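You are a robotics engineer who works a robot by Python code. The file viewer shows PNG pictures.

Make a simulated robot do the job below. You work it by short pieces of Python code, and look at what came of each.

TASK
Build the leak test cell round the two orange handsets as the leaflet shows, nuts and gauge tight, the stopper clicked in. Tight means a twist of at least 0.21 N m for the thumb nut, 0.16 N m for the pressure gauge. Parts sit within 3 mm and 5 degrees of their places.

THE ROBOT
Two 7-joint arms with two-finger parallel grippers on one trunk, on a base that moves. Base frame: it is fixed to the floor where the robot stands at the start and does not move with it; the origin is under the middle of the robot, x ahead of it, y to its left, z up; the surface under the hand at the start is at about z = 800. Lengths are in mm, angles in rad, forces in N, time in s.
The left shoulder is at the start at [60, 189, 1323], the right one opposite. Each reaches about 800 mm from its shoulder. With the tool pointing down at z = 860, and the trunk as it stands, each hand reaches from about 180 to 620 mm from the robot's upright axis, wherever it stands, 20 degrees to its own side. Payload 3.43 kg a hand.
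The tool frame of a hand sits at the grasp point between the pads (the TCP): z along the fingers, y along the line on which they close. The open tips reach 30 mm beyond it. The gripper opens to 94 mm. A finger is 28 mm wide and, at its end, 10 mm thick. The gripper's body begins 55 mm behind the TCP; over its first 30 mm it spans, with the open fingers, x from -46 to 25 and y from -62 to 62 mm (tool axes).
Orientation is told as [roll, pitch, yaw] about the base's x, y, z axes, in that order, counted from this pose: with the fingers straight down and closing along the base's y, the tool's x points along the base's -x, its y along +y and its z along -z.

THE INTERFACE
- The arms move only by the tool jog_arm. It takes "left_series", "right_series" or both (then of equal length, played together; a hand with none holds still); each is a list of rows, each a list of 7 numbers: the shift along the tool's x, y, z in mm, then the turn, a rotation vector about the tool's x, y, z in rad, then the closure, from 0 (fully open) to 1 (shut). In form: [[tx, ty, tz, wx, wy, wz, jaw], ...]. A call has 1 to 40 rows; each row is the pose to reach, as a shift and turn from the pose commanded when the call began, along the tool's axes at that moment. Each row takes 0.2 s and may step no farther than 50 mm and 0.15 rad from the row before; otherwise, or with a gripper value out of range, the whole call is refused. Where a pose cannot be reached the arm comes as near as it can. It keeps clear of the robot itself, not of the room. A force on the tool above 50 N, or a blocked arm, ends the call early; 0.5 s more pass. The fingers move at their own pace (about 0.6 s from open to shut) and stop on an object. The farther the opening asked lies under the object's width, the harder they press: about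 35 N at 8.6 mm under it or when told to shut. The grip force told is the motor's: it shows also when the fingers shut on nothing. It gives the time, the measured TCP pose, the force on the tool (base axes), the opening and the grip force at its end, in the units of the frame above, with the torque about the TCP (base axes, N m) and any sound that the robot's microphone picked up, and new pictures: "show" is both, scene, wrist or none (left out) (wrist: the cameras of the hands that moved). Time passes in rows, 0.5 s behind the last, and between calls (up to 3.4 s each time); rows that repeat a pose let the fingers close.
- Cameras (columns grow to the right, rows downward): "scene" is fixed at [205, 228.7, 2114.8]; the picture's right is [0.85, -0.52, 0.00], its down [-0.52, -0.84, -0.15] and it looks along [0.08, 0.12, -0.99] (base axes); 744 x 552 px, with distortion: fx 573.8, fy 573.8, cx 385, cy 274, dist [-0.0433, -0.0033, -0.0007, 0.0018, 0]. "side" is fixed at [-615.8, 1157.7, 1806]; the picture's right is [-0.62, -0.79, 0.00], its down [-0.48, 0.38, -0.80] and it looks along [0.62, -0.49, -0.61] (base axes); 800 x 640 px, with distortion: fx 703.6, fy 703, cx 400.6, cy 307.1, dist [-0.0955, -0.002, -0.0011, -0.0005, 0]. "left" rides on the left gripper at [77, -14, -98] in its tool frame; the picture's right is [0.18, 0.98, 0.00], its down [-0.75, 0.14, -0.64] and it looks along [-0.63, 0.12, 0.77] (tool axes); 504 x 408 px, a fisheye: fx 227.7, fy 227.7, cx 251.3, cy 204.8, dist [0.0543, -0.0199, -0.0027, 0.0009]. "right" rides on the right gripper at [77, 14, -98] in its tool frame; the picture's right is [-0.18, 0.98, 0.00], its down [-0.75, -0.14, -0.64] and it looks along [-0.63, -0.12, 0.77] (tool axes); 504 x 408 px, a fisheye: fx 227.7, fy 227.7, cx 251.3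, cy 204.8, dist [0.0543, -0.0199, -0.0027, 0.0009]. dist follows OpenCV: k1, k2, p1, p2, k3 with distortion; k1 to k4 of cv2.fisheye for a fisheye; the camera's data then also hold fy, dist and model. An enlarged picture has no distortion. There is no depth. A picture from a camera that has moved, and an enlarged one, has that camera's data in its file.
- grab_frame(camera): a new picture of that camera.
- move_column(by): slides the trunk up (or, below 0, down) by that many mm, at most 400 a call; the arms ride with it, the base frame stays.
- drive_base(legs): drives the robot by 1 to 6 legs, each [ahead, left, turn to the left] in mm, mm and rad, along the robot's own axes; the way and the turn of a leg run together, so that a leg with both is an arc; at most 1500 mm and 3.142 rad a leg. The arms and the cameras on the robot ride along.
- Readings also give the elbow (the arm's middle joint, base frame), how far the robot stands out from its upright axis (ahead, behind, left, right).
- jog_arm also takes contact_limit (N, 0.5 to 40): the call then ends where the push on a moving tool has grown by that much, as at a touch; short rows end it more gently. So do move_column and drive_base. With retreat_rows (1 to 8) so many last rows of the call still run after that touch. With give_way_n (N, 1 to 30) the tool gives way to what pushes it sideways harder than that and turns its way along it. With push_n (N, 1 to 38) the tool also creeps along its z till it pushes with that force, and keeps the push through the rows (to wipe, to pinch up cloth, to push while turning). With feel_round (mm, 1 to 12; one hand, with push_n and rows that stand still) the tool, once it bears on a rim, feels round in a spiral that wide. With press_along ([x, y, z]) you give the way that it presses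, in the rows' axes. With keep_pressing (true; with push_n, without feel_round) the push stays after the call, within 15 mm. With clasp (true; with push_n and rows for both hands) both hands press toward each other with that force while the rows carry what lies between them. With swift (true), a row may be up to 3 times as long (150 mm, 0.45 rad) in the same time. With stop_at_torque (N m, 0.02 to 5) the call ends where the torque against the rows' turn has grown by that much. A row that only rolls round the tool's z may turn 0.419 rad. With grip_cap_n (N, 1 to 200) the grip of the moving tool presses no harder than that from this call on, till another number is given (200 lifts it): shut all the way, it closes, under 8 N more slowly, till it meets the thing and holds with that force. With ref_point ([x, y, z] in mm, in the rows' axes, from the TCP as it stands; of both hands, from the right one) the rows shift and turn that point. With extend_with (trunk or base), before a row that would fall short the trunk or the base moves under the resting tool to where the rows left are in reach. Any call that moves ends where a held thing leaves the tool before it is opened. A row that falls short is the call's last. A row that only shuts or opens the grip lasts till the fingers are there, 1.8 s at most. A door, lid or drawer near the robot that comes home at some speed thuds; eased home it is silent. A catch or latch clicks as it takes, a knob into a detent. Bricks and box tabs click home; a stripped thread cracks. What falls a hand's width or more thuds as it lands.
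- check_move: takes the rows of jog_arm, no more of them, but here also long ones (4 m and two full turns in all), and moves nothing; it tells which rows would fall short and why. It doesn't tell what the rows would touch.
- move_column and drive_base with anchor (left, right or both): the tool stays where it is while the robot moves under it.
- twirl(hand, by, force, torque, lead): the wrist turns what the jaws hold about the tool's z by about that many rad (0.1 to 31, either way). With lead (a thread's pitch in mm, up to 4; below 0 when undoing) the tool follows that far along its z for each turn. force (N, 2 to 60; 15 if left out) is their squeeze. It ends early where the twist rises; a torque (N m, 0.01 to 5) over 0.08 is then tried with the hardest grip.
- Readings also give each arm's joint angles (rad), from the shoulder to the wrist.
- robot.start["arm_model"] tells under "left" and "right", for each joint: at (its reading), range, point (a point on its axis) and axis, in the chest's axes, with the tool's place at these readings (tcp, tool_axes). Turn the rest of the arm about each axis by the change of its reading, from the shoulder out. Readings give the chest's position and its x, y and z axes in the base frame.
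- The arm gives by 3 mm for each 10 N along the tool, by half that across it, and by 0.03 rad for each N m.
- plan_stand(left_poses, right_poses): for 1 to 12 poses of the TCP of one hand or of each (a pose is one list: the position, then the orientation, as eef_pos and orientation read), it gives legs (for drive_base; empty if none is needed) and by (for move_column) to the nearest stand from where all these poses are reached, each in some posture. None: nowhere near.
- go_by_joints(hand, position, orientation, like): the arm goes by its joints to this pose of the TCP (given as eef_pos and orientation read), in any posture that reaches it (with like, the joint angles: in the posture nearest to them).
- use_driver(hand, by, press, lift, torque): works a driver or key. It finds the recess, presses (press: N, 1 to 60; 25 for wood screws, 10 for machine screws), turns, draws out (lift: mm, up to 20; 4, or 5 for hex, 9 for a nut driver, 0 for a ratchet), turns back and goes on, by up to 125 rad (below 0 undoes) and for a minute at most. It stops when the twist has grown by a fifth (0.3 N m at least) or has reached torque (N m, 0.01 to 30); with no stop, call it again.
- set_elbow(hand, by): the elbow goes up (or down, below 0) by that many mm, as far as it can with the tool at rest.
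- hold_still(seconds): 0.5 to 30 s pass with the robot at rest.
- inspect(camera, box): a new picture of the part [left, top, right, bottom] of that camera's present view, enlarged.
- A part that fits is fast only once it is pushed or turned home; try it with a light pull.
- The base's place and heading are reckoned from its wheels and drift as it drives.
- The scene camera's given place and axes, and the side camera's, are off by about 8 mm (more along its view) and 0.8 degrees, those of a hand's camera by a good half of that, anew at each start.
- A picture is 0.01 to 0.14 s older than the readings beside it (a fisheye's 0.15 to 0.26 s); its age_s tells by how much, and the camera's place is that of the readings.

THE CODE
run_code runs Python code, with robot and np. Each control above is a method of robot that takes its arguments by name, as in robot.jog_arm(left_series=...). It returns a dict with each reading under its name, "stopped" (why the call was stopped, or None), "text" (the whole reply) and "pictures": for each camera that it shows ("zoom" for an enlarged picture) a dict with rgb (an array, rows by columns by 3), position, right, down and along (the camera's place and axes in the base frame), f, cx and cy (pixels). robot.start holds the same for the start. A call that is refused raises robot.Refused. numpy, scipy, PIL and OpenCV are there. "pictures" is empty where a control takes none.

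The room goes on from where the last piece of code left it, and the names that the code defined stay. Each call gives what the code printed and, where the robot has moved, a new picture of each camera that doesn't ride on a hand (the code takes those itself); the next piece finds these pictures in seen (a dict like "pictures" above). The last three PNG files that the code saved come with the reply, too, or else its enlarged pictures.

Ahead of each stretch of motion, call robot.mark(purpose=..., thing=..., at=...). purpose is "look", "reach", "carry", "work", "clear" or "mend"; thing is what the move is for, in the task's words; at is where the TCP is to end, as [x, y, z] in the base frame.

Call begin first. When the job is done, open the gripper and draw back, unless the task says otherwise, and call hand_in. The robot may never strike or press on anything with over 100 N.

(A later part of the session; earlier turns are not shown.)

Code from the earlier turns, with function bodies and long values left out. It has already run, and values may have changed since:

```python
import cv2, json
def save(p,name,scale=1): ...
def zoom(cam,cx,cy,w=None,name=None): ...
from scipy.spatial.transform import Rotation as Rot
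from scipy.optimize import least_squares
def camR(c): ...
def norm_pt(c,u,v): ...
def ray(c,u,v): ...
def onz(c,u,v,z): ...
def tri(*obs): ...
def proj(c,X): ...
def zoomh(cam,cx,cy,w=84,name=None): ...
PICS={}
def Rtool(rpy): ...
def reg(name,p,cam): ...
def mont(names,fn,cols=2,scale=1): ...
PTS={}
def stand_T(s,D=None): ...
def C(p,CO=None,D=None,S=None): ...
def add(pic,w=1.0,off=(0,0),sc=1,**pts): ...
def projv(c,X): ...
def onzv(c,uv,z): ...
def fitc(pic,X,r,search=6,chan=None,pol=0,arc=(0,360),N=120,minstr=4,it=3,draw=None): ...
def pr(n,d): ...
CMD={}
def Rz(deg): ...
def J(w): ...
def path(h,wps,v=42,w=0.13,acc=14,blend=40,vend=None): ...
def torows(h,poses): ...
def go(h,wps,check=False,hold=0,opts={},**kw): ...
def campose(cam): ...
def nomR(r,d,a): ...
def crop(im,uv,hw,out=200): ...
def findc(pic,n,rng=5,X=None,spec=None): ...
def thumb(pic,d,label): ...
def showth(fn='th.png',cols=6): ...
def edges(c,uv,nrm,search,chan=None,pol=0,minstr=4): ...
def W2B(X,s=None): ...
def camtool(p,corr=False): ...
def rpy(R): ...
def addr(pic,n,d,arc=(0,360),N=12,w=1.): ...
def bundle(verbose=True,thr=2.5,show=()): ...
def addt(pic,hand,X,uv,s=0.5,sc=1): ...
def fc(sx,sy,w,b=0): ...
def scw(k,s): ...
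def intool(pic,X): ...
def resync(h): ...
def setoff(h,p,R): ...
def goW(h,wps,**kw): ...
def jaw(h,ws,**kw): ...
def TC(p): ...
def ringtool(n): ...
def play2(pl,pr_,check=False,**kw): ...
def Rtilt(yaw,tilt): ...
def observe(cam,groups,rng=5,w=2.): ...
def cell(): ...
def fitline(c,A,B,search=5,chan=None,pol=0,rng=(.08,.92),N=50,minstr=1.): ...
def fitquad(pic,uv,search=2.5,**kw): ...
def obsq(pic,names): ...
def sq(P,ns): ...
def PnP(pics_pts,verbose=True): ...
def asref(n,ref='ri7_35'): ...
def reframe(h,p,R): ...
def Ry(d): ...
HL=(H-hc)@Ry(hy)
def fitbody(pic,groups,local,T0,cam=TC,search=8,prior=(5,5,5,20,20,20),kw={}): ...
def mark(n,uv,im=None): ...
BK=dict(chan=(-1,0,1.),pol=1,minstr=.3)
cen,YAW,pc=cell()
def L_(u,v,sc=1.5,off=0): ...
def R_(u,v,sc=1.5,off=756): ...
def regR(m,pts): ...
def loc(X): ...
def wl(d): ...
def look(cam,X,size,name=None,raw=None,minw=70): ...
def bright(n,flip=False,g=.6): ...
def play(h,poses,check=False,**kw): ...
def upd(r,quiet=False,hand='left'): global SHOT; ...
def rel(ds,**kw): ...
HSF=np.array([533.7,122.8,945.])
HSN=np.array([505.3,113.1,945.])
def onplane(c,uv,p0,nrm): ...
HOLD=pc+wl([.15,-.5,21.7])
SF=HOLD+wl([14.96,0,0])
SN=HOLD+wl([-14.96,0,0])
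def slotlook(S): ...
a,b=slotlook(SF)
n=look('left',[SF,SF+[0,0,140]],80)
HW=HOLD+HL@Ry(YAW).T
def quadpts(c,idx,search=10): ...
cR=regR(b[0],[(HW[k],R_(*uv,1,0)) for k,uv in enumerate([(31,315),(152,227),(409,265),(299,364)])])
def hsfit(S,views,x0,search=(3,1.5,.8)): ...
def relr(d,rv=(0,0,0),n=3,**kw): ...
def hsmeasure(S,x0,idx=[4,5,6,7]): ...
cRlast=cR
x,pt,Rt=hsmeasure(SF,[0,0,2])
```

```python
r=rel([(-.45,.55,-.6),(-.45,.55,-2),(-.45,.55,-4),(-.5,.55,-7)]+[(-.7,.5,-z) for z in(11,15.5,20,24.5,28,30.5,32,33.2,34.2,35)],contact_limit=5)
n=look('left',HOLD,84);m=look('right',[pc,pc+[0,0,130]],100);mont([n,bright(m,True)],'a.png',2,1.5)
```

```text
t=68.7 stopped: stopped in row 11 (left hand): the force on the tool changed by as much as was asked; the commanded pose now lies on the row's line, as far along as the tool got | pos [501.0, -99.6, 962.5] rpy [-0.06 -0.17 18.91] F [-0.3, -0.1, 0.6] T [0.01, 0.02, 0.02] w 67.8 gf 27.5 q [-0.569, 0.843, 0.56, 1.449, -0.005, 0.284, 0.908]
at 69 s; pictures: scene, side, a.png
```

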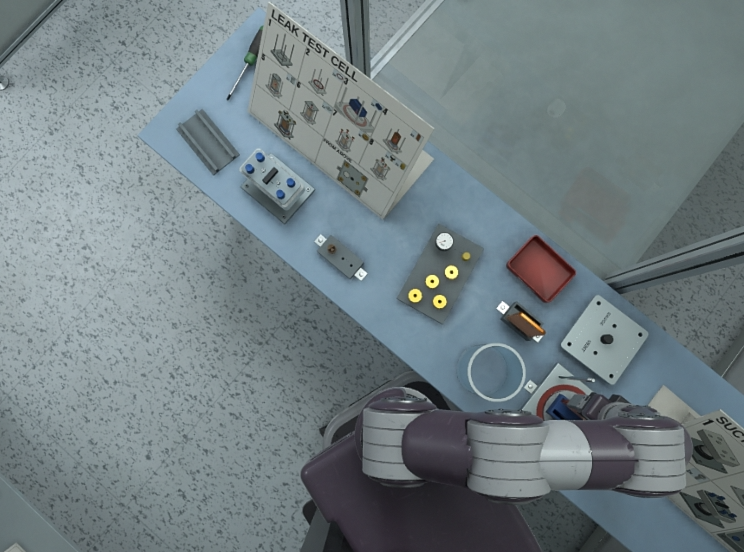

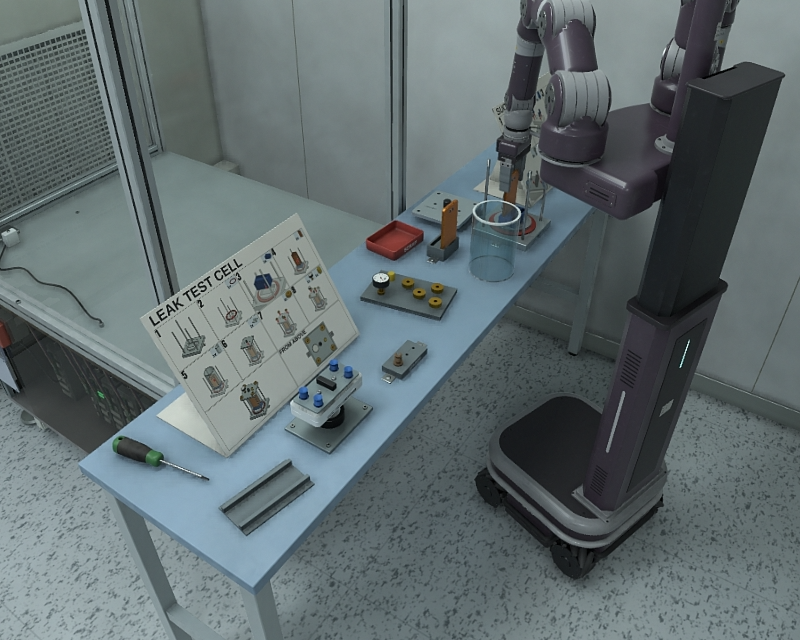

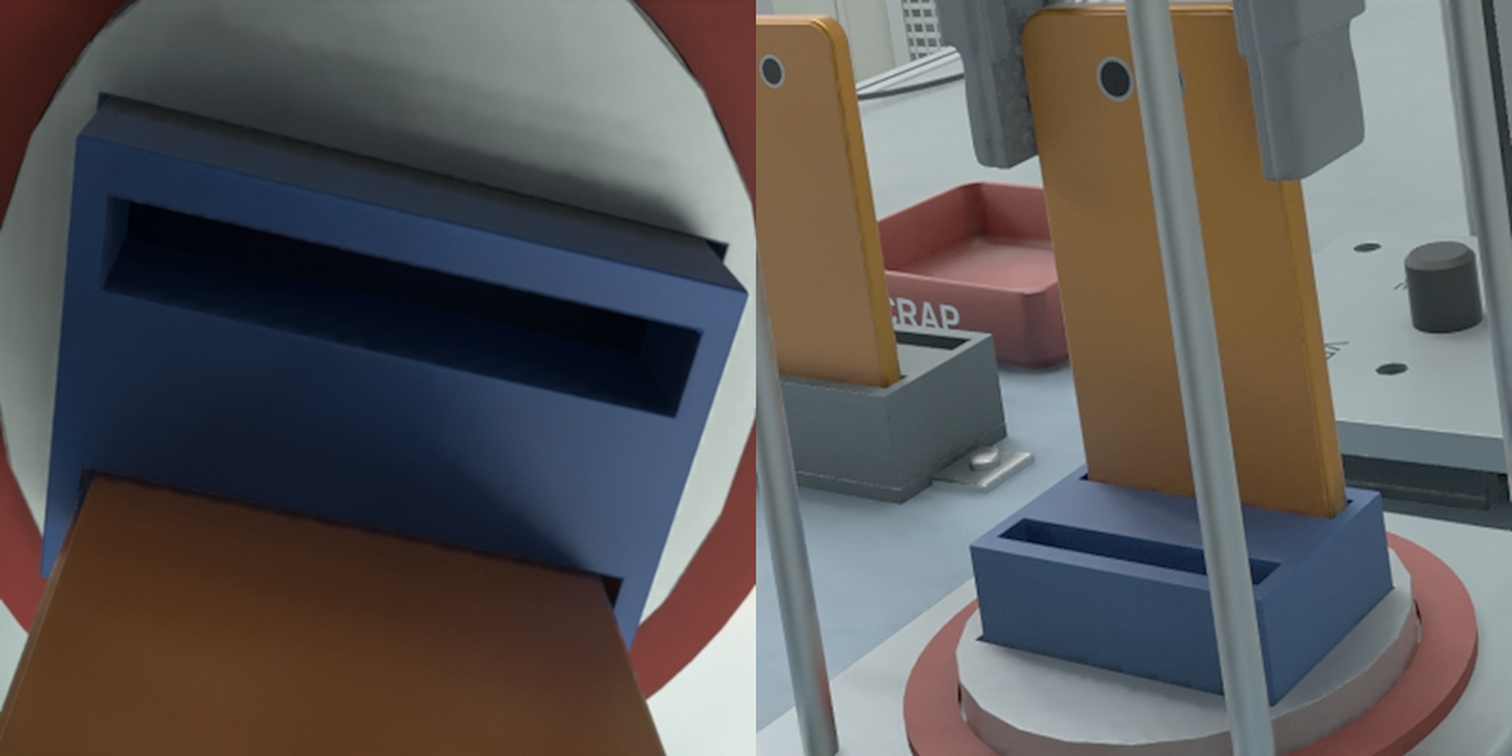

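```python
pts=quadpts(C(n),[4,5,6,7],14);pt,Rt=PnP([(n,X,uv,2) for X,uv in pts]);print('tool',loc(pt),rpy(Rt),pt,CMD['left'][0],rpy(CMD['left'][1]))
def onvert(c,uv,X):
    o,d=ray(c,*uv);t=((X-o)[:2]@d[:2])/(d[:2]@d[:2]);return o+t*d-X
print('slot floor',onvert(C(n),L_(641,350),HW[5]),onvert(C(n),L_(127,238),HW[6]))
cR=regR(m,[(HW[0],R_(970,546)),(HW[2],R_(1381,492)),(HW[3],R_(1261,600))])
print('lens',onplane(cR,R_(1115,79),SF-wl([4.6,0,0]),wl([1,0,0]))-SF, 'top',onplane(cR,R_(1080,10),SF-wl([3.3,0,0]),wl([1,0,0]))-SF)
m2=look('right',HOLD,30,minw=24);s=look('scene',HSF-[0,0,111],90,minw=40);mont([bright(s),bright(m2,True)],'a.png')
```

```text
_t inl [50, 49, 50, 50] moved [3.06 3.55 1.79 2.08]
_t inl [50, 50, 49, 50] moved [0.07 0.08 0.11 0.11]
pnp [ 0.57 -0.13 -0.31 -0.19  0.92 -1.33] res [ 0.41  0.25 -0.92  0.46  0.49 -0.11 -0.09 -0.58]
tool [ 15.86  -0.57 129.7 ] [-0.03 -0.24 19.15] [502.   -98.22 961.55] [502.96 -98.46 962.12] [ 0.    0.   19.17]
slot floor [ -0.53   0.23 -29.63] [  0.02   0.34 -28.61]
regR [-0.46  0.25  0.03  0.85  1.01  0.15] [ 0.09  0.72 -0.28 -0.63  0.28 -0.09]
lens [-6.53  5.12 97.3 ] top [ -7.84  13.24 112.8 ]
at 69 s; pictures: a.png
```

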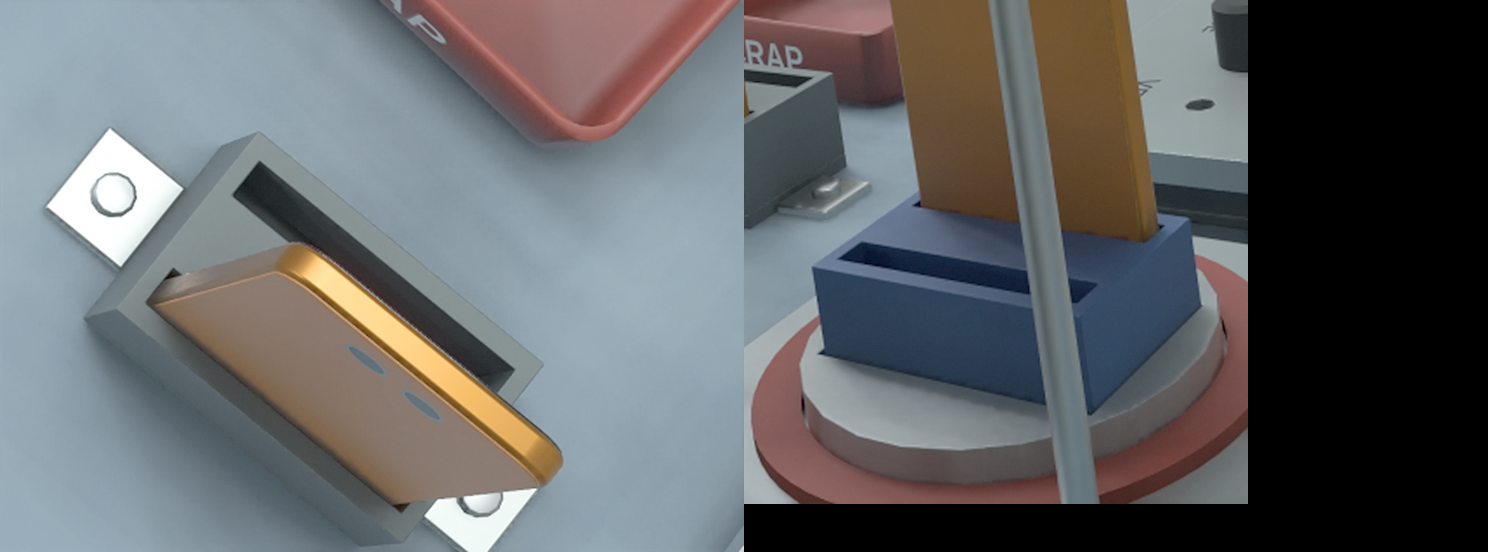

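```python
reframe('left',(pt+CMD['left'][0])/2,CMD['left'][1])
robot.mark(purpose='clear',thing='far orange handset',at=[501,-99,1070])
r=jaw('left',[69,76,85])
robot.mark(purpose='reach',thing='near orange handset',at=[505,113,942])
c0=CMD['left'][0].copy()
ps=path('left',[([c0[0],c0[1],1085],None),([HSN[0],HSN[1]-20,1070],Rz(18.4)),(HSN+[0,0,38],Rz(18.4))],blend=[40,55])
r=play('left',ps)
n=look('left',[HSF,HSN,HSN-[0,0,115]],90);print(n)
save(mark(n,projv(C(n),[PTS[k] for k in('nl','nr','rk1','rk4')])),'a.png',2)
m=look('right',[pc,pc+[0,0,130]],100);save(bright(m,True),'b.png',1.5)
```

```text
t=69.9 stopped: None | pos [501.2, -99.6, 962.4] rpy [ 0.    0.11 18.79] F [-1.0, 0.4, 0.6] T [0.0, -0.01, -0.03] w 85.2 gf 0.0 q [-0.567, 0.848, 0.557, 1.443, 0.007, 0.293, 0.894]
    {'left_mean force': [-0.1, 0.12, -0.09]}
t=72.9 stopped: None | pos [506.6, 111.3, 983.6] rpy [ 0.    0.29 18.22] F [-0.3, -0.5, 0.4] T [0.0, 0.01, -0.01] w 85.2 gf 0.1 q [0.003, 0.649, 0.674, 1.662, 0.023, 0.157, 0.298]
le28_84
at 73 s; pictures: scene, side, a.png, b.png
```

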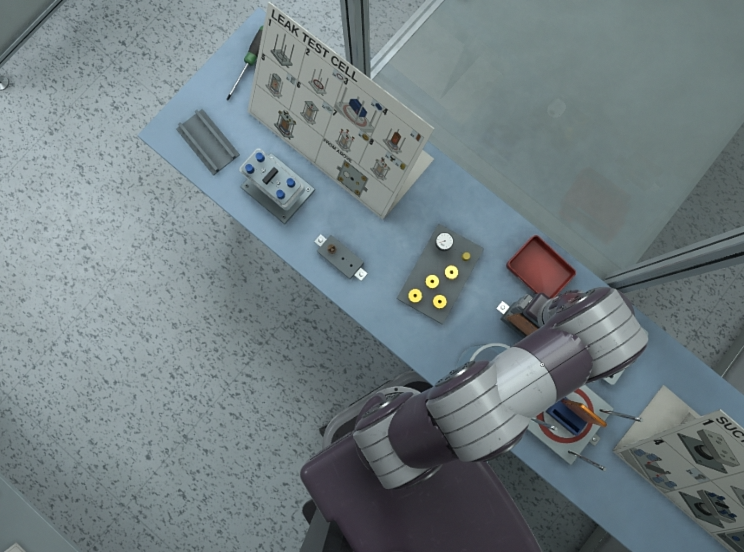

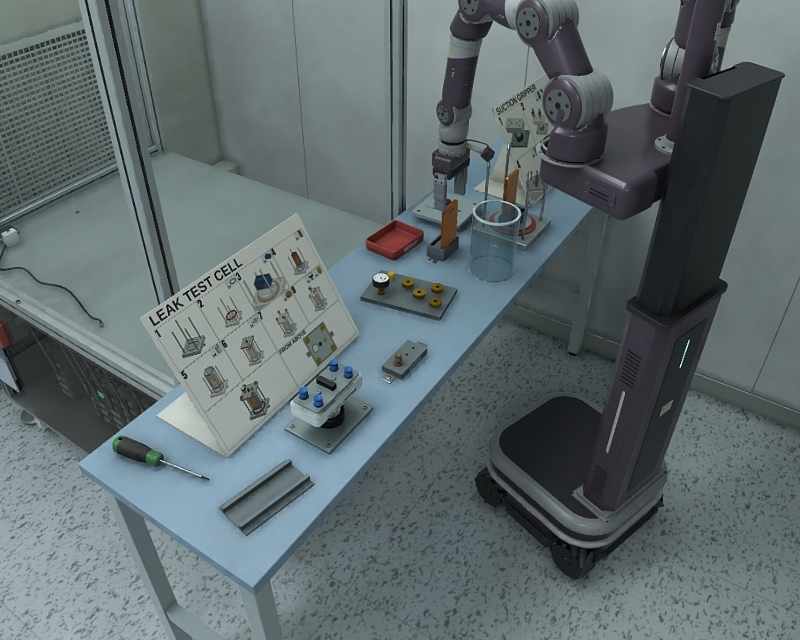

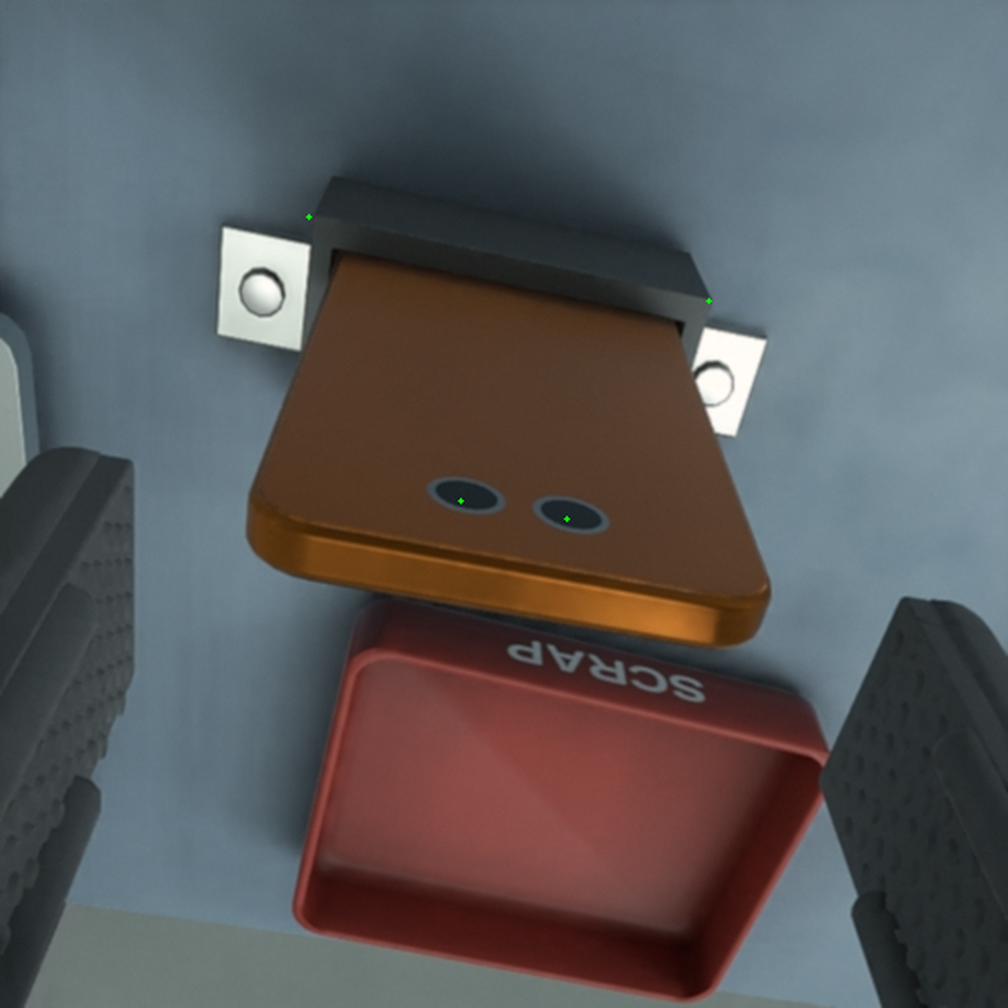

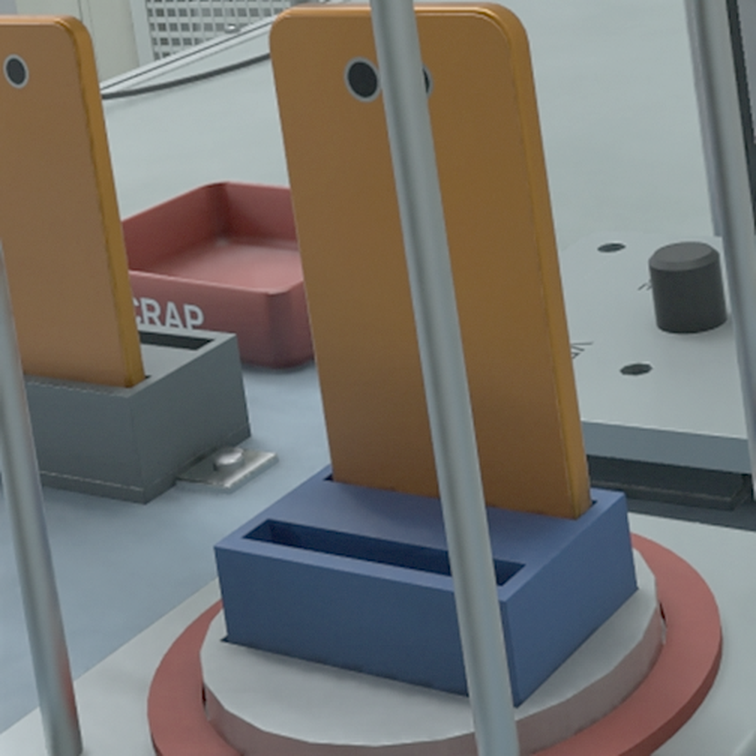

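```python
pt,Rt=PnP([(n,PTS[k],L_(*uv,2),1) for k,uv in dict(nl=(571,514),nr=(466,495),rk1=(710,299),rk4=(313,214)).items()]);setoff('left',pt,Rt)
e=[onz(C(n),*L_(u,v,2),944.3) for u,v in[(320,528),(700,602),(320,582),(700,645)]];print([((x-HSN)@Ry(18.4))[:2] for x in e])
r=goW('left',[(HSN+[0,.1,-3],None)],v=15,acc=9,opts=dict(contact_limit=4))
n=look('left',[HSN],90);c=TC(n);col=PICS[n]['rgb'][tuple(projv(c,[[0,0,-2]])[0][::-1].round().astype(int))];print(col)
if not r['stopped'] and int(col[0])>2*int(col[2]): r=jaw('left',[77,70,61,61,61])
n=look('left',[HSN,HSN-[0,0,115]],90);save(PICS[n],'a.png',2)
```

```text
pnp [ 0.69 -0.54  0.99  1.29  2.06  0.19] res [-0.07  0.06  0.29 -0.01  0.58 -0.19 -0.87  0.46]
true [506.54 113.96 984.01] [-0.12  0.17 18.63] off [1.24 0.86 1.01] [-2.96  2.11  4.06]
[array([ -3.24, -23.6 ]), array([-2.34, 23.86]), array([  3.93, -22.89]), array([ 3.62, 25.69])]
t=75.0 stopped: None | pos [505.7, 109.2, 941.1] rpy [ 0.    0.29 18.22] F [0.3, 0.1, -0.1] T [-0.04, 0.0, 0.03] w 85.2 gf 0.1 q [-0.002, 0.78, 0.696, 1.569, 0.033, 0.098, 0.293]
[79 46 12]
t=76.5 stopped: None | pos [505.5, 109.6, 941.6] rpy [-0.4   0.06 18.11] F [0.3, 0.1, 1.1] T [-0.16, 0.0, 0.02] w 67.5 gf 28.6 q [0.002, 0.777, 0.7, 1.569, 0.066, 0.094, 0.257]
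    {'left_mean force': [-0.34, 0.28, 0.34]}
at 77 s; pictures: scene, side, a.png
```

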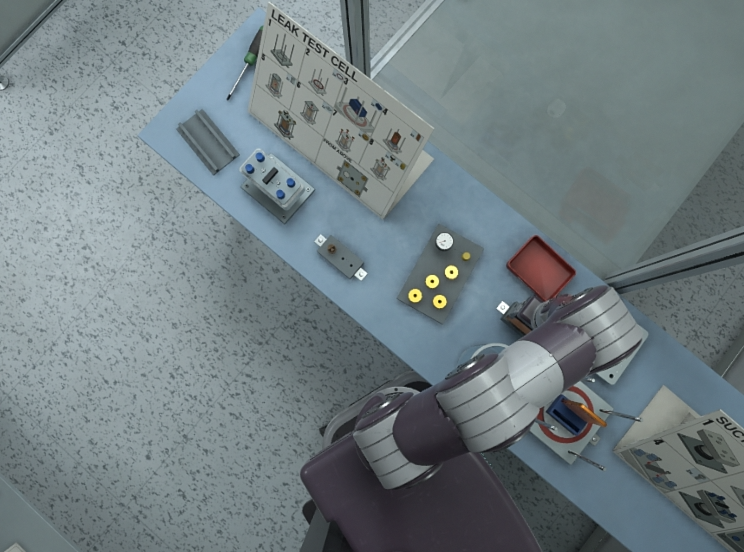

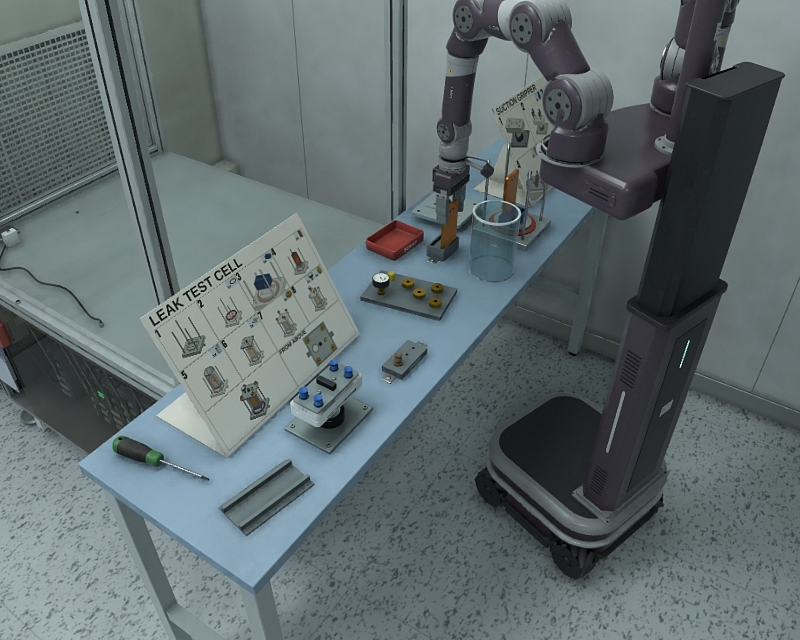

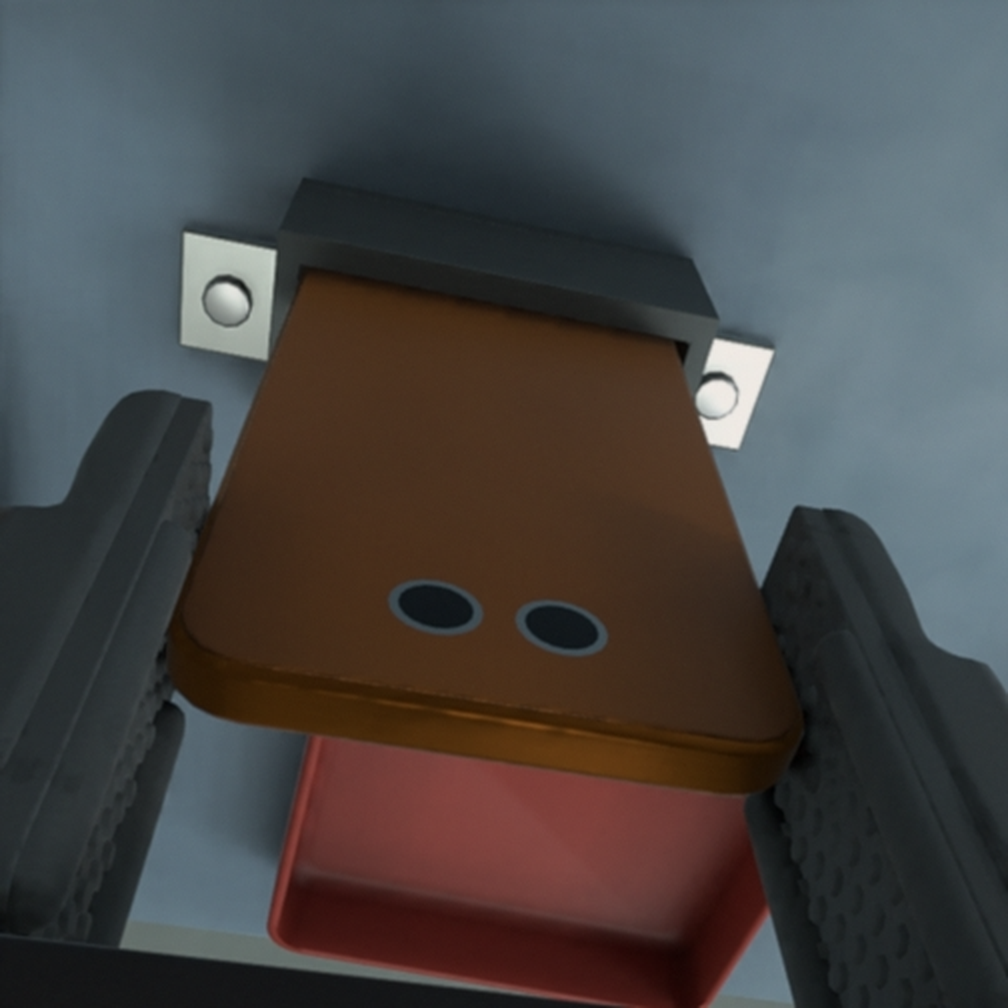

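```python
robot.mark(purpose='carry',thing='near orange handset',at=[float(SN[0]),float(SN[1]),962])
c0=CMD['left'][0].copy();T=SN+wl([.6,-.3,0])
ps=path('left',[([c0[0],c0[1],1185],None),([T[0],T[1],1185],Rz(YAW+.2)),([T[0],T[1],992.5],Rz(YAW+.2))],blend=[55,60],acc=11);print(np.array([loc(p[0]) for p in ps]).round(0).tolist())
r=play('left',ps)
a,b=slotlook(SN)
```

```text
[[84.0, 199.0, 117.0], [84.0, 199.0, 135.0], [84.0, 199.0, 164.0], [84.0, 199.0, 204.0], [84.0, 199.0, 245.0], [84.0, 199.0, 287.0], [81.0, 194.0, 327.0], [68.0, 166.0, 351.0], [49.0, 129.0, 353.0], [31.0, 92.0, 353.0], [13.0, 55.0, 353.0], [-4.0, 19.0, 344.0], [-14.0, 0.0, 310.0], [-14.0, -1.0, 269.0], [-14.0, -1.0, 230.0], [-14.0, -1.0, 200.0], [-14.0, -1.0, 178.0], [-14.0, -1.0, 165.0], [-14.0, -1.0, 161.0]]
t=80.8 stopped: None | pos [471.3, -109.7, 992.8] rpy [-0.4   0.06 18.11] F [-0.6, -0.1, -1.9] T [0.01, -0.01, 0.0] w 67.5 gf 28.2 q [-0.632, 0.702, 0.602, 1.56, 0.014, 0.272, 0.941]
['le31_88', 'le31_89'] ['ri31_90']
at 81 s; pictures: scene, side, a.png
```

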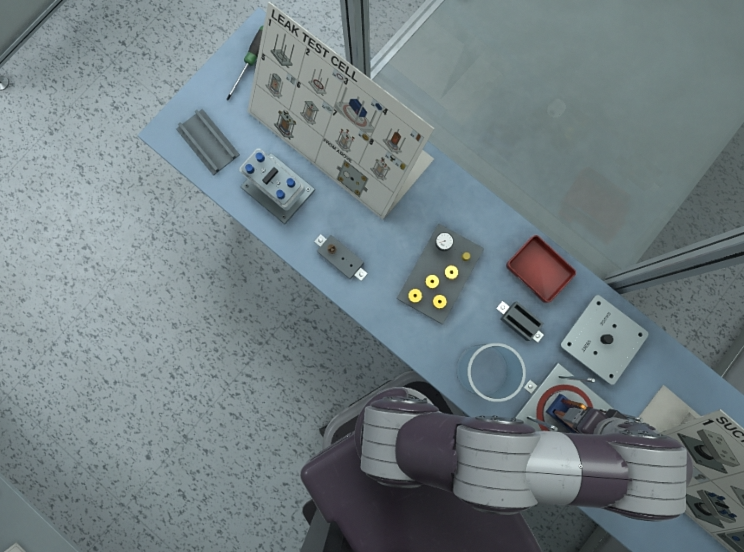

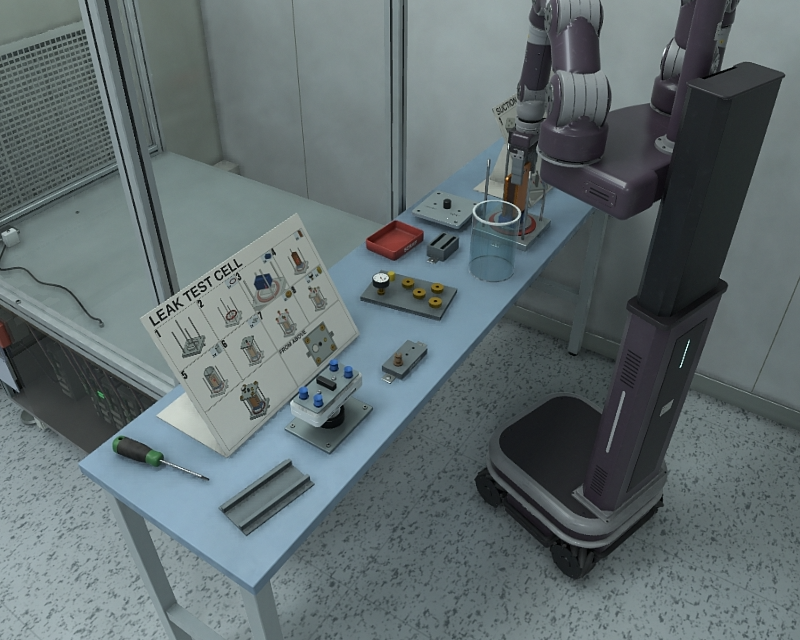

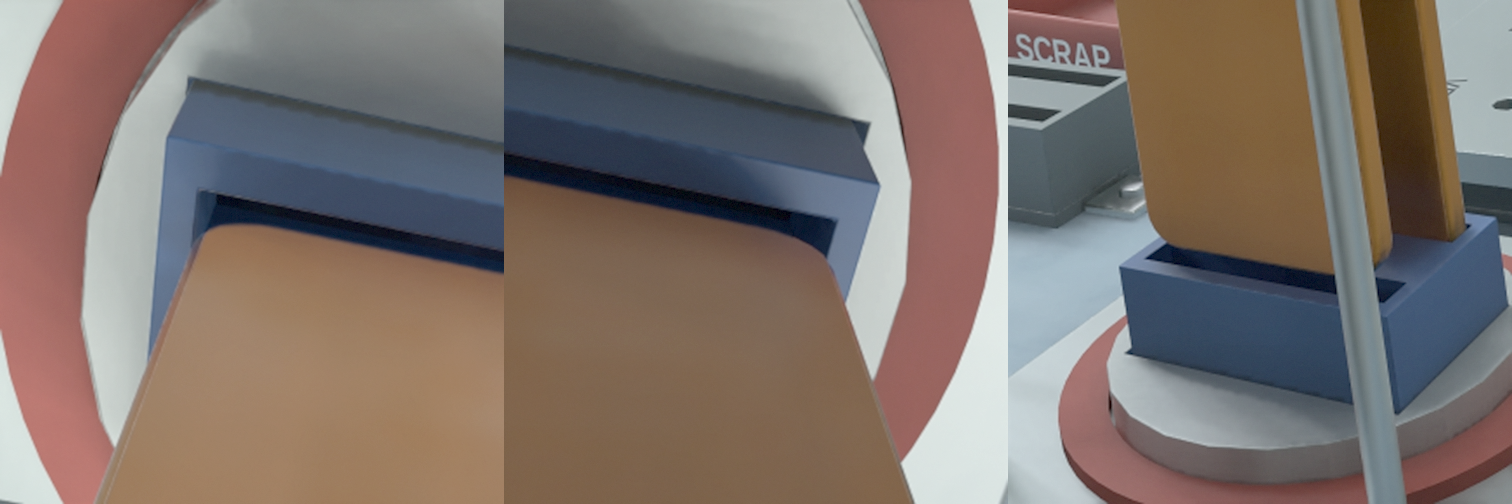

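```python
A2=lambda *x:np.array(x,float)
pt,Rt=PnP([(a[0],HW[7],A2(198,188),1),(a[0],HW[3],A2(167,136),1),(a[0],PTS['p3'],A2(188,76),.5),(a[1],HW[4],A2(335,221),1),(a[1],HW[0],A2(376,184),1),(a[1],PTS['p4'],A2(367,122),.5)]);print(loc(pt),rpy(Rt))
cR=regR(b[0],[(HW[k],R_(*uv,1,1008)) for k,uv in {0:(1118,266),2:(1497,216),3:(1386,316),4:(1144,258),6:(1406,282)}.items()])
x=hsfit(SN,[(C(a[0]),['bf','fr']),(C(a[1]),['bf','fl']),(cR,['bf','fl'])],[0,-.5,5])
```

```text
pnp [ 0.82  0.44 -0.66 -0.89  0.54 -2.08] res [-0.39 -0.07  0.71 -0.85 -0.03  0.94 -1.56 -1.15  0.9   1.3   0.3   0.94]
[-15.14  -0.5  160.62] [-0.29 -0.06 18.48]
regR [-0.19  0.38 -0.14  0.82  1.61 -0.22] [-0.36  0.86  0.02 -1.09  0.21  0.23  0.34 -0.15 -0.16  0.09]
handset bottom (u,v,z, tilts mrad, dW) [ 0.41 -0.15  3.16  0.85  4.26 -2.11 -0.39] {'0bf': (21, -0.01), '0fr': (40, 0.0), '1bf': (25, 0.03), '1fl': (40, 0.05), '2bf': (39, -0.01), '2fl': (40, -0.04)}
at 81 s; pictures: a.png
```

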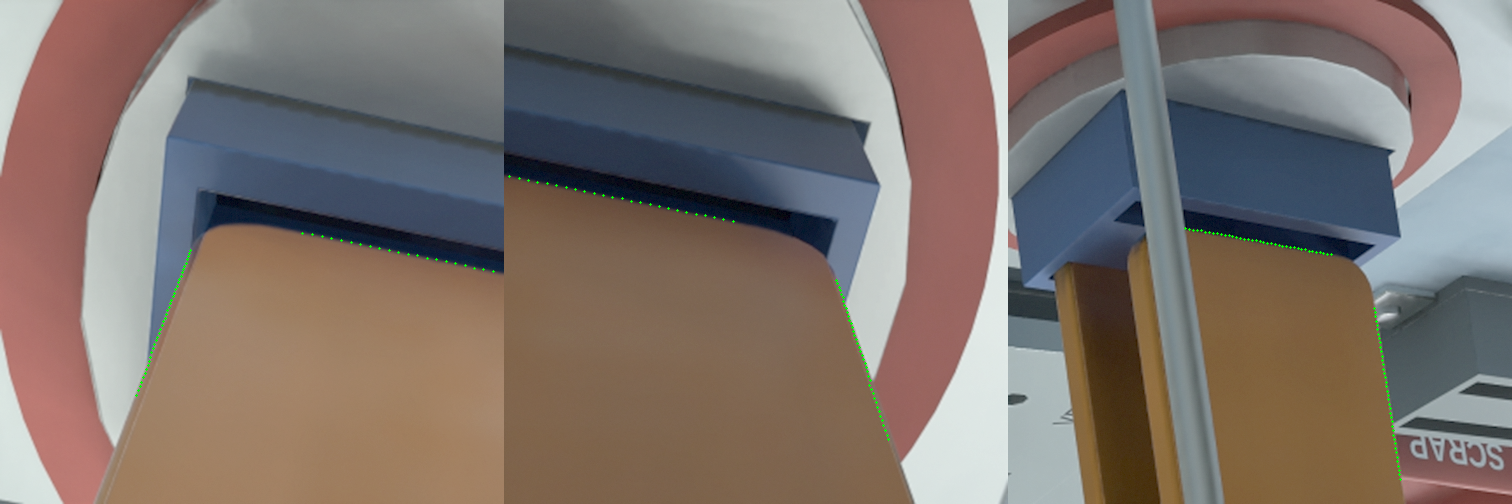

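```python
r=rel([(-.25,0,-z) for z in(1.2,3,5.5,9,13.5,18,22.5,26,28.5,30.2,31.4,32.4,33.3,34,34.7)],contact_limit=5)
n=look('left',HOLD,84);m=look('right',[pc,pc+[0,0,130]],100);mont([n,bright(m,True)],'a.png',2,1.5)
print(CMD['left'][0])
s=look('scene',PTS['tube'],125);d=findc(s,'tube',4);pr('tube',d);print(PTS['tube'])
```

```text
t=84.2 stopped: stopped in row 15 (left hand): the force on the tool changed by as much as was asked; the commanded pose now lies on the row's line, as far along as the tool got | pos [473.4, -108.7, 961.6] rpy [-0.23  0.06 18.16] F [0.5, -0.7, -1.4] T [0.01, 0.02, -0.01] w 67.5 gf 27.6 q [-0.627, 0.794, 0.614, 1.496, 0.026, 0.232, 0.923]
[ 473.27 -107.95  961.31]
tube [385.25  73.18 964.89] D=114.47 n=120 mad=0.07
[385.29  73.19 964.89]
at 84 s; pictures: scene, side, a.png
```

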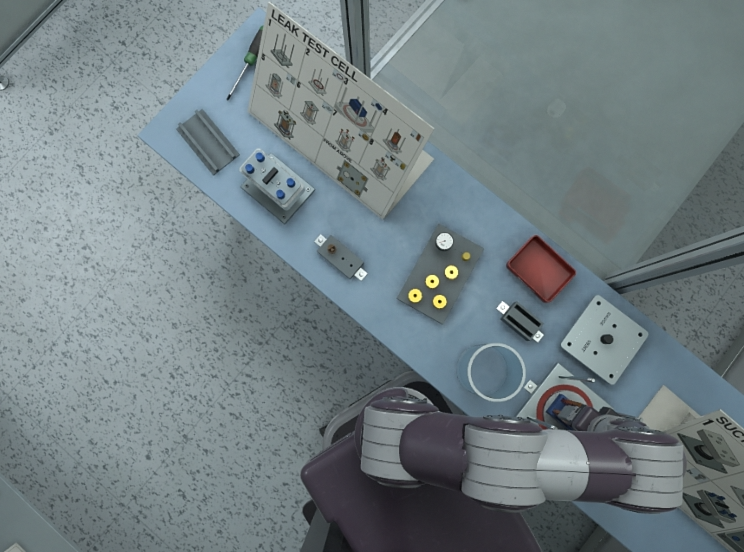

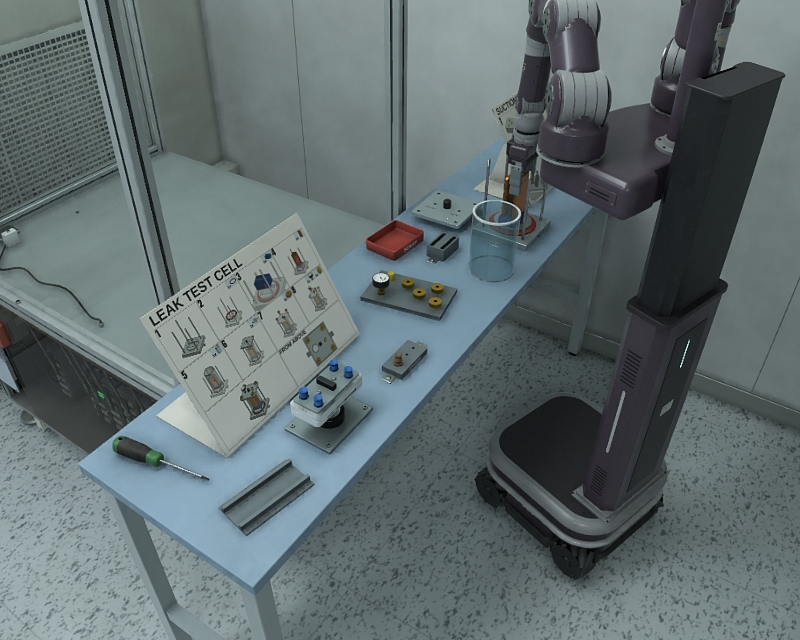

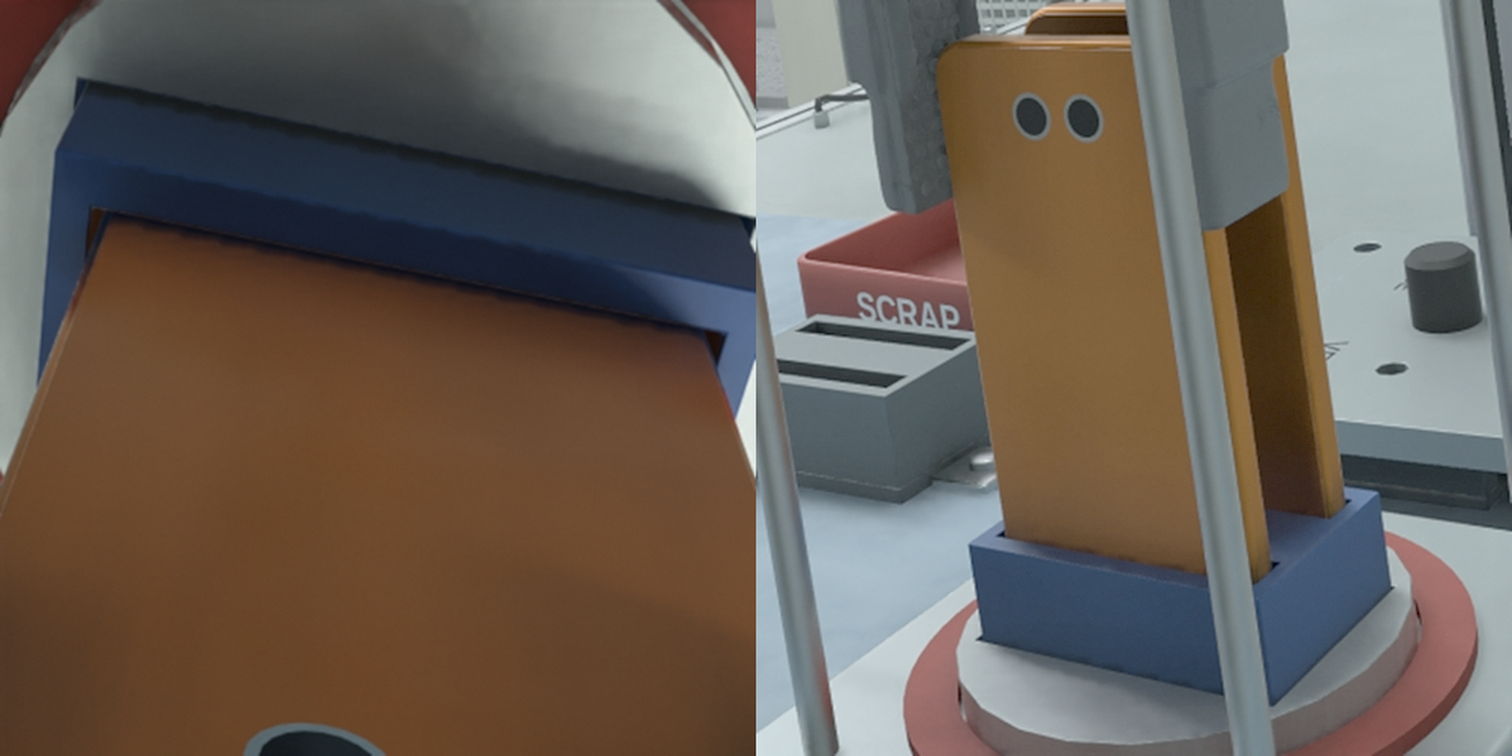

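```python
TB=PTS['tube'].copy()
robot.mark(purpose='clear',thing='near orange handset',at=[473,-108,1070])
r=jaw('left',[69,75,78])
robot.mark(purpose='reach',thing='clear tube',at=[385,73,977])
c0=CMD['left'][0].copy()
ps=path('left',[([c0[0],c0[1],1085],None),([TB[0],TB[1],1080],Rz(YAW),J(70)),(TB+[0,0,42],Rz(YAW),J(70))],blend=[35,50]);print(np.array([loc(p[0]) for p in ps]).round(0).tolist())
ck=robot.check_move(left_series=torows('left',ps+[(TB+[0,0,12],Rz(YAW),J(70)),(np.r_[TB[:2],1228],Rz(YAW),J(70)),(np.r_[pc[:2],1228],Rz(YAW),J(70))]));print(ck['text'])
if 'every row' in ck['text']:
    r=play('left',ps)
    n=look('left',TB,125);d=findc(n,'tube',4);pr('tube',d);save(PICS[n],'a.png',2)
```

```text
t=85.5 stopped: None | pos [473.1, -109.1, 961.5] rpy [ 0.06 -0.11 18.05] F [-0.1, -0.5, 0.8] T [0.02, -0.01, -0.01] w 78.0 gf 0.1 q [-0.632, 0.798, 0.611, 1.494, -0.009, 0.237, 0.965]
    {'left_mean force': [-0.33, 0.04, -0.22]}
[[-14.0, -1.0, 139.0], [-14.0, -1.0, 163.0], [-14.0, -1.0, 200.0], [-15.0, 5.0, 240.0], [-20.0, 42.0, 252.0], [-26.0, 83.0, 251.0], [-31.0, 124.0, 250.0], [-37.0, 165.0, 247.0], [-41.0, 194.0, 224.0], [-41.0, 199.0, 197.0], [-41.0, 199.0, 181.0], [-41.0, 199.0, 175.0]]
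every row is in reach
t=88.2 stopped: None | pos [386.0, 72.3, 1007.0] rpy [-0.23 -0.11 18.11] F [-0.5, 0.1, -0.7] T [0.0, -0.01, -0.01] w 70.7 gf 0.1 q [-0.18, 0.344, 0.913, 2.002, -0.028, -0.12, 0.529]
tube [385.19  72.29 964.89] D=113.24 n=96 mad=0.08
at 88 s; pictures: scene, side, a.png
```

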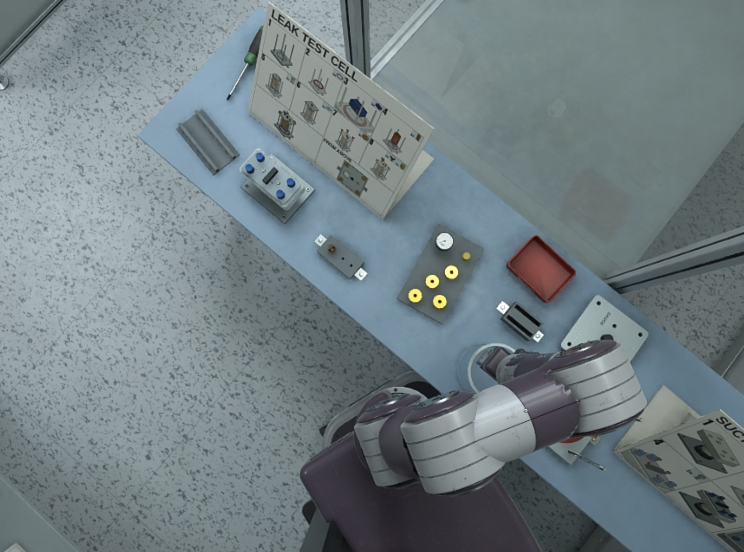

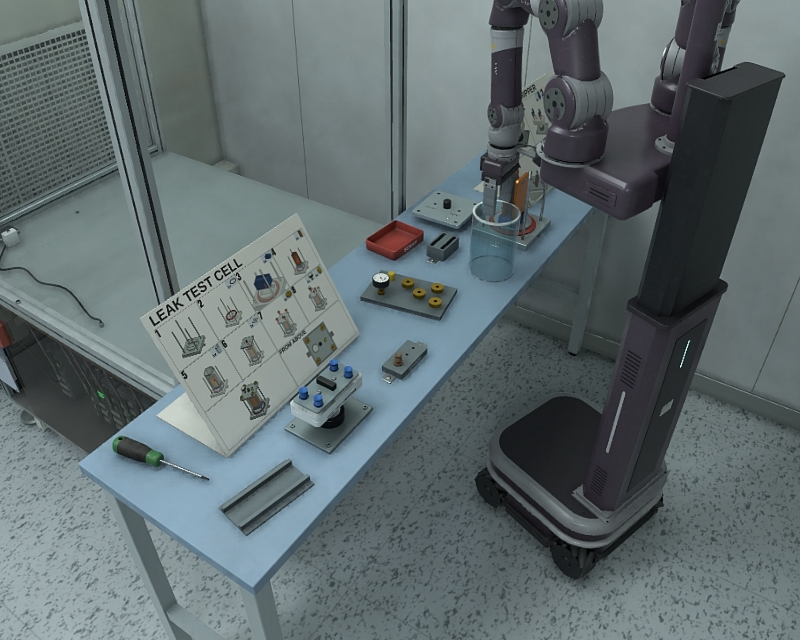

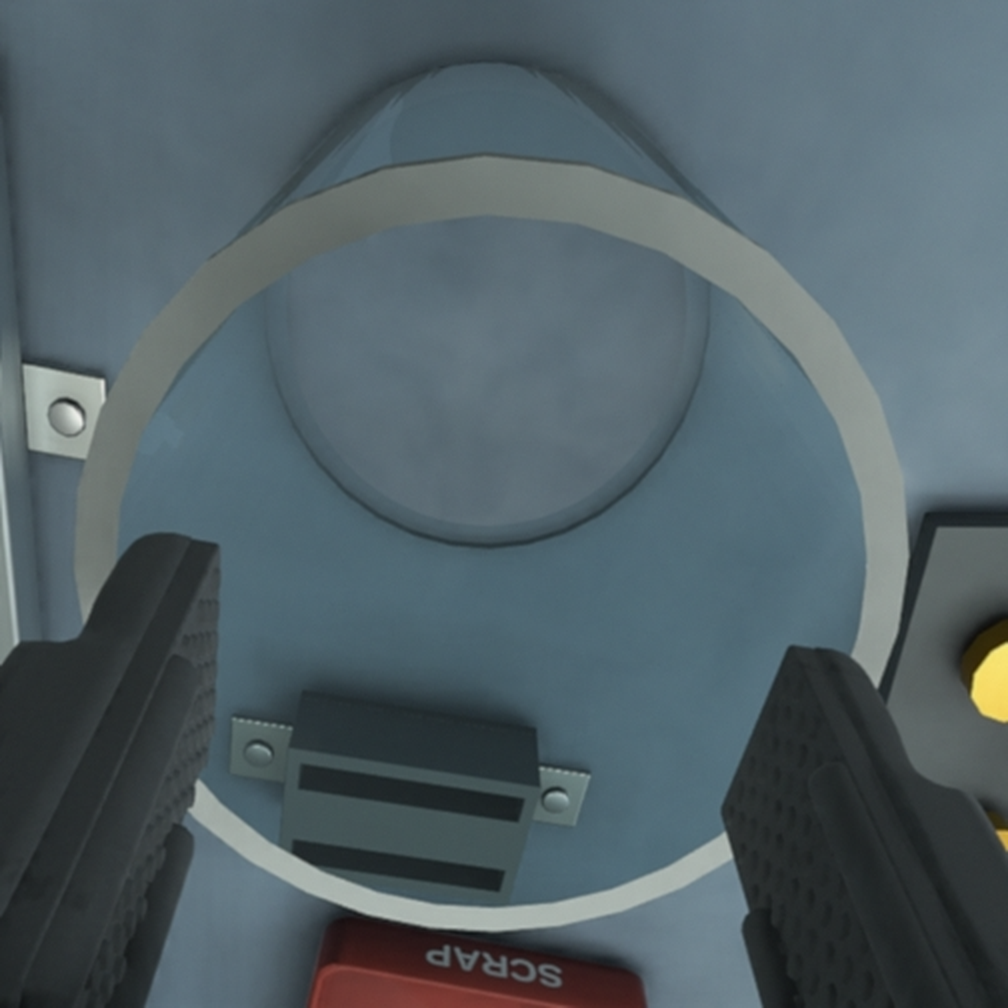

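```python
def circtool(n,X0,r,pol,chan=None,search=8,**kw):
    c=TC(n);X=np.array(X0,float)
    for k in range(2):
        d=fitc(c,X,r,search if k==0 else 3,chan=chan,pol=pol,**kw); z=c['position'][2]+(X[2]-c['position'][2])*r/d['r']; X=onz(c,*d['uv'],z)
    print('in tool',X,'n',d['n'],'mad %.2f'%d['mad']);return X
Xt=circtool(n,intool(n,d['X']),57.2,-1);circtool(n,Xt,51.75,1)
for uv in[(365,170),(330,225),(276,332),(180,338)]: print(onplane(TC('lf3'),L_(*uv),A2(12,0,0),A2(1,0,0)))
pt,Rt=camtool(n,True);Rt=Rot.from_rotvec(.5*Rot.from_matrix(stand_T(2)[0]@PICS[n]['tR']@Rt.T).as_rotvec()).as_matrix()@Rt;pt=TB-Rt@Xt;setoff('left',pt,Rt)
```

```text
in tool [ 0.76 -0.31 42.93] n 86 mad 0.07
in tool [ 0.81 -0.34 43.04] n 79 mad 0.05
[ 12.   -45.6   29.85]
[ 12.   -45.75  20.82]
[ 12.   -45.24   6.07]
[ 12.   -50.14   3.63]
true [ 385.75   73.81 1007.82] [-0.18 -0.16 18.54] off [0.46 0.63 0.93] [-2.13 -3.58  4.78]
at 88 s; pictures: none, as the robot has not moved
```

```python
r=goW('left',[(TB+[0,0,11],None)],v=15,acc=9,opts=dict(contact_limit=4))
n=look('left',TB,125);Xt=circtool(n,[0,0,11],57.2,-1)
if not r['stopped'] and np.linalg.norm(Xt-[0,0,11])<2.5:
    r=jaw('left',[76,80,84,88,92,92])
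    robot.mark(purpose='carry',thing='clear tube',at=[486,-104,1000])
    r=go('left',[(CMD['left'][0]+[0,0,14],None)],v=8,acc=4,hold=2)
    n=look('left',TB+[0,0,14],125);Xt=circtool(n,[0,0,11],57.2,-1);s=look('side',[TB,TB-[0,0,165]],130);mont([n,s],'a.png')
```

```text
t=89.9 stopped: None | pos [383.0, 71.1, 973.0] rpy [-0.23 -0.11 18.11] F [-0.4, 0.3, 0.1] T [0.0, 0.0, -0.01] w 70.7 gf 0.0 q [-0.187, 0.456, 0.963, 1.909, -0.017, -0.188, 0.525]
in tool [-0.77  0.62 10.68] n 79 mad 0.06
t=101.7 stopped: None | pos [383.0, 71.3, 973.0] rpy [ 0.   -0.11 18.16] F [-0.5, 1.2, 1.9] T [0.0, -0.01, 0.02] w 83.6 gf 0.1 q [-0.19, 0.407, 1.012, 1.878, 0.003, -0.159, 0.51]
    {'left_mean force': [-0.15, 0.09, 1.32]}
t=103.0 stopped: None | pos [385.0, 70.1, 987.9] rpy [ 0.11 -0.11 18.16] F [-0.2, -0.2, -3.9] T [0.06, -0.03, 0.02] w 83.6 gf 0.0 q [-0.188, 0.36, 0.993, 1.92, 0.007, -0.133, 0.504]
    {'left_mean force': [-0.25, 0.53, -2.98]}
in tool [-0.76 -0.12  9.34] n 79 mad 0.08
at 103 s; pictures: scene, side, a.png
```

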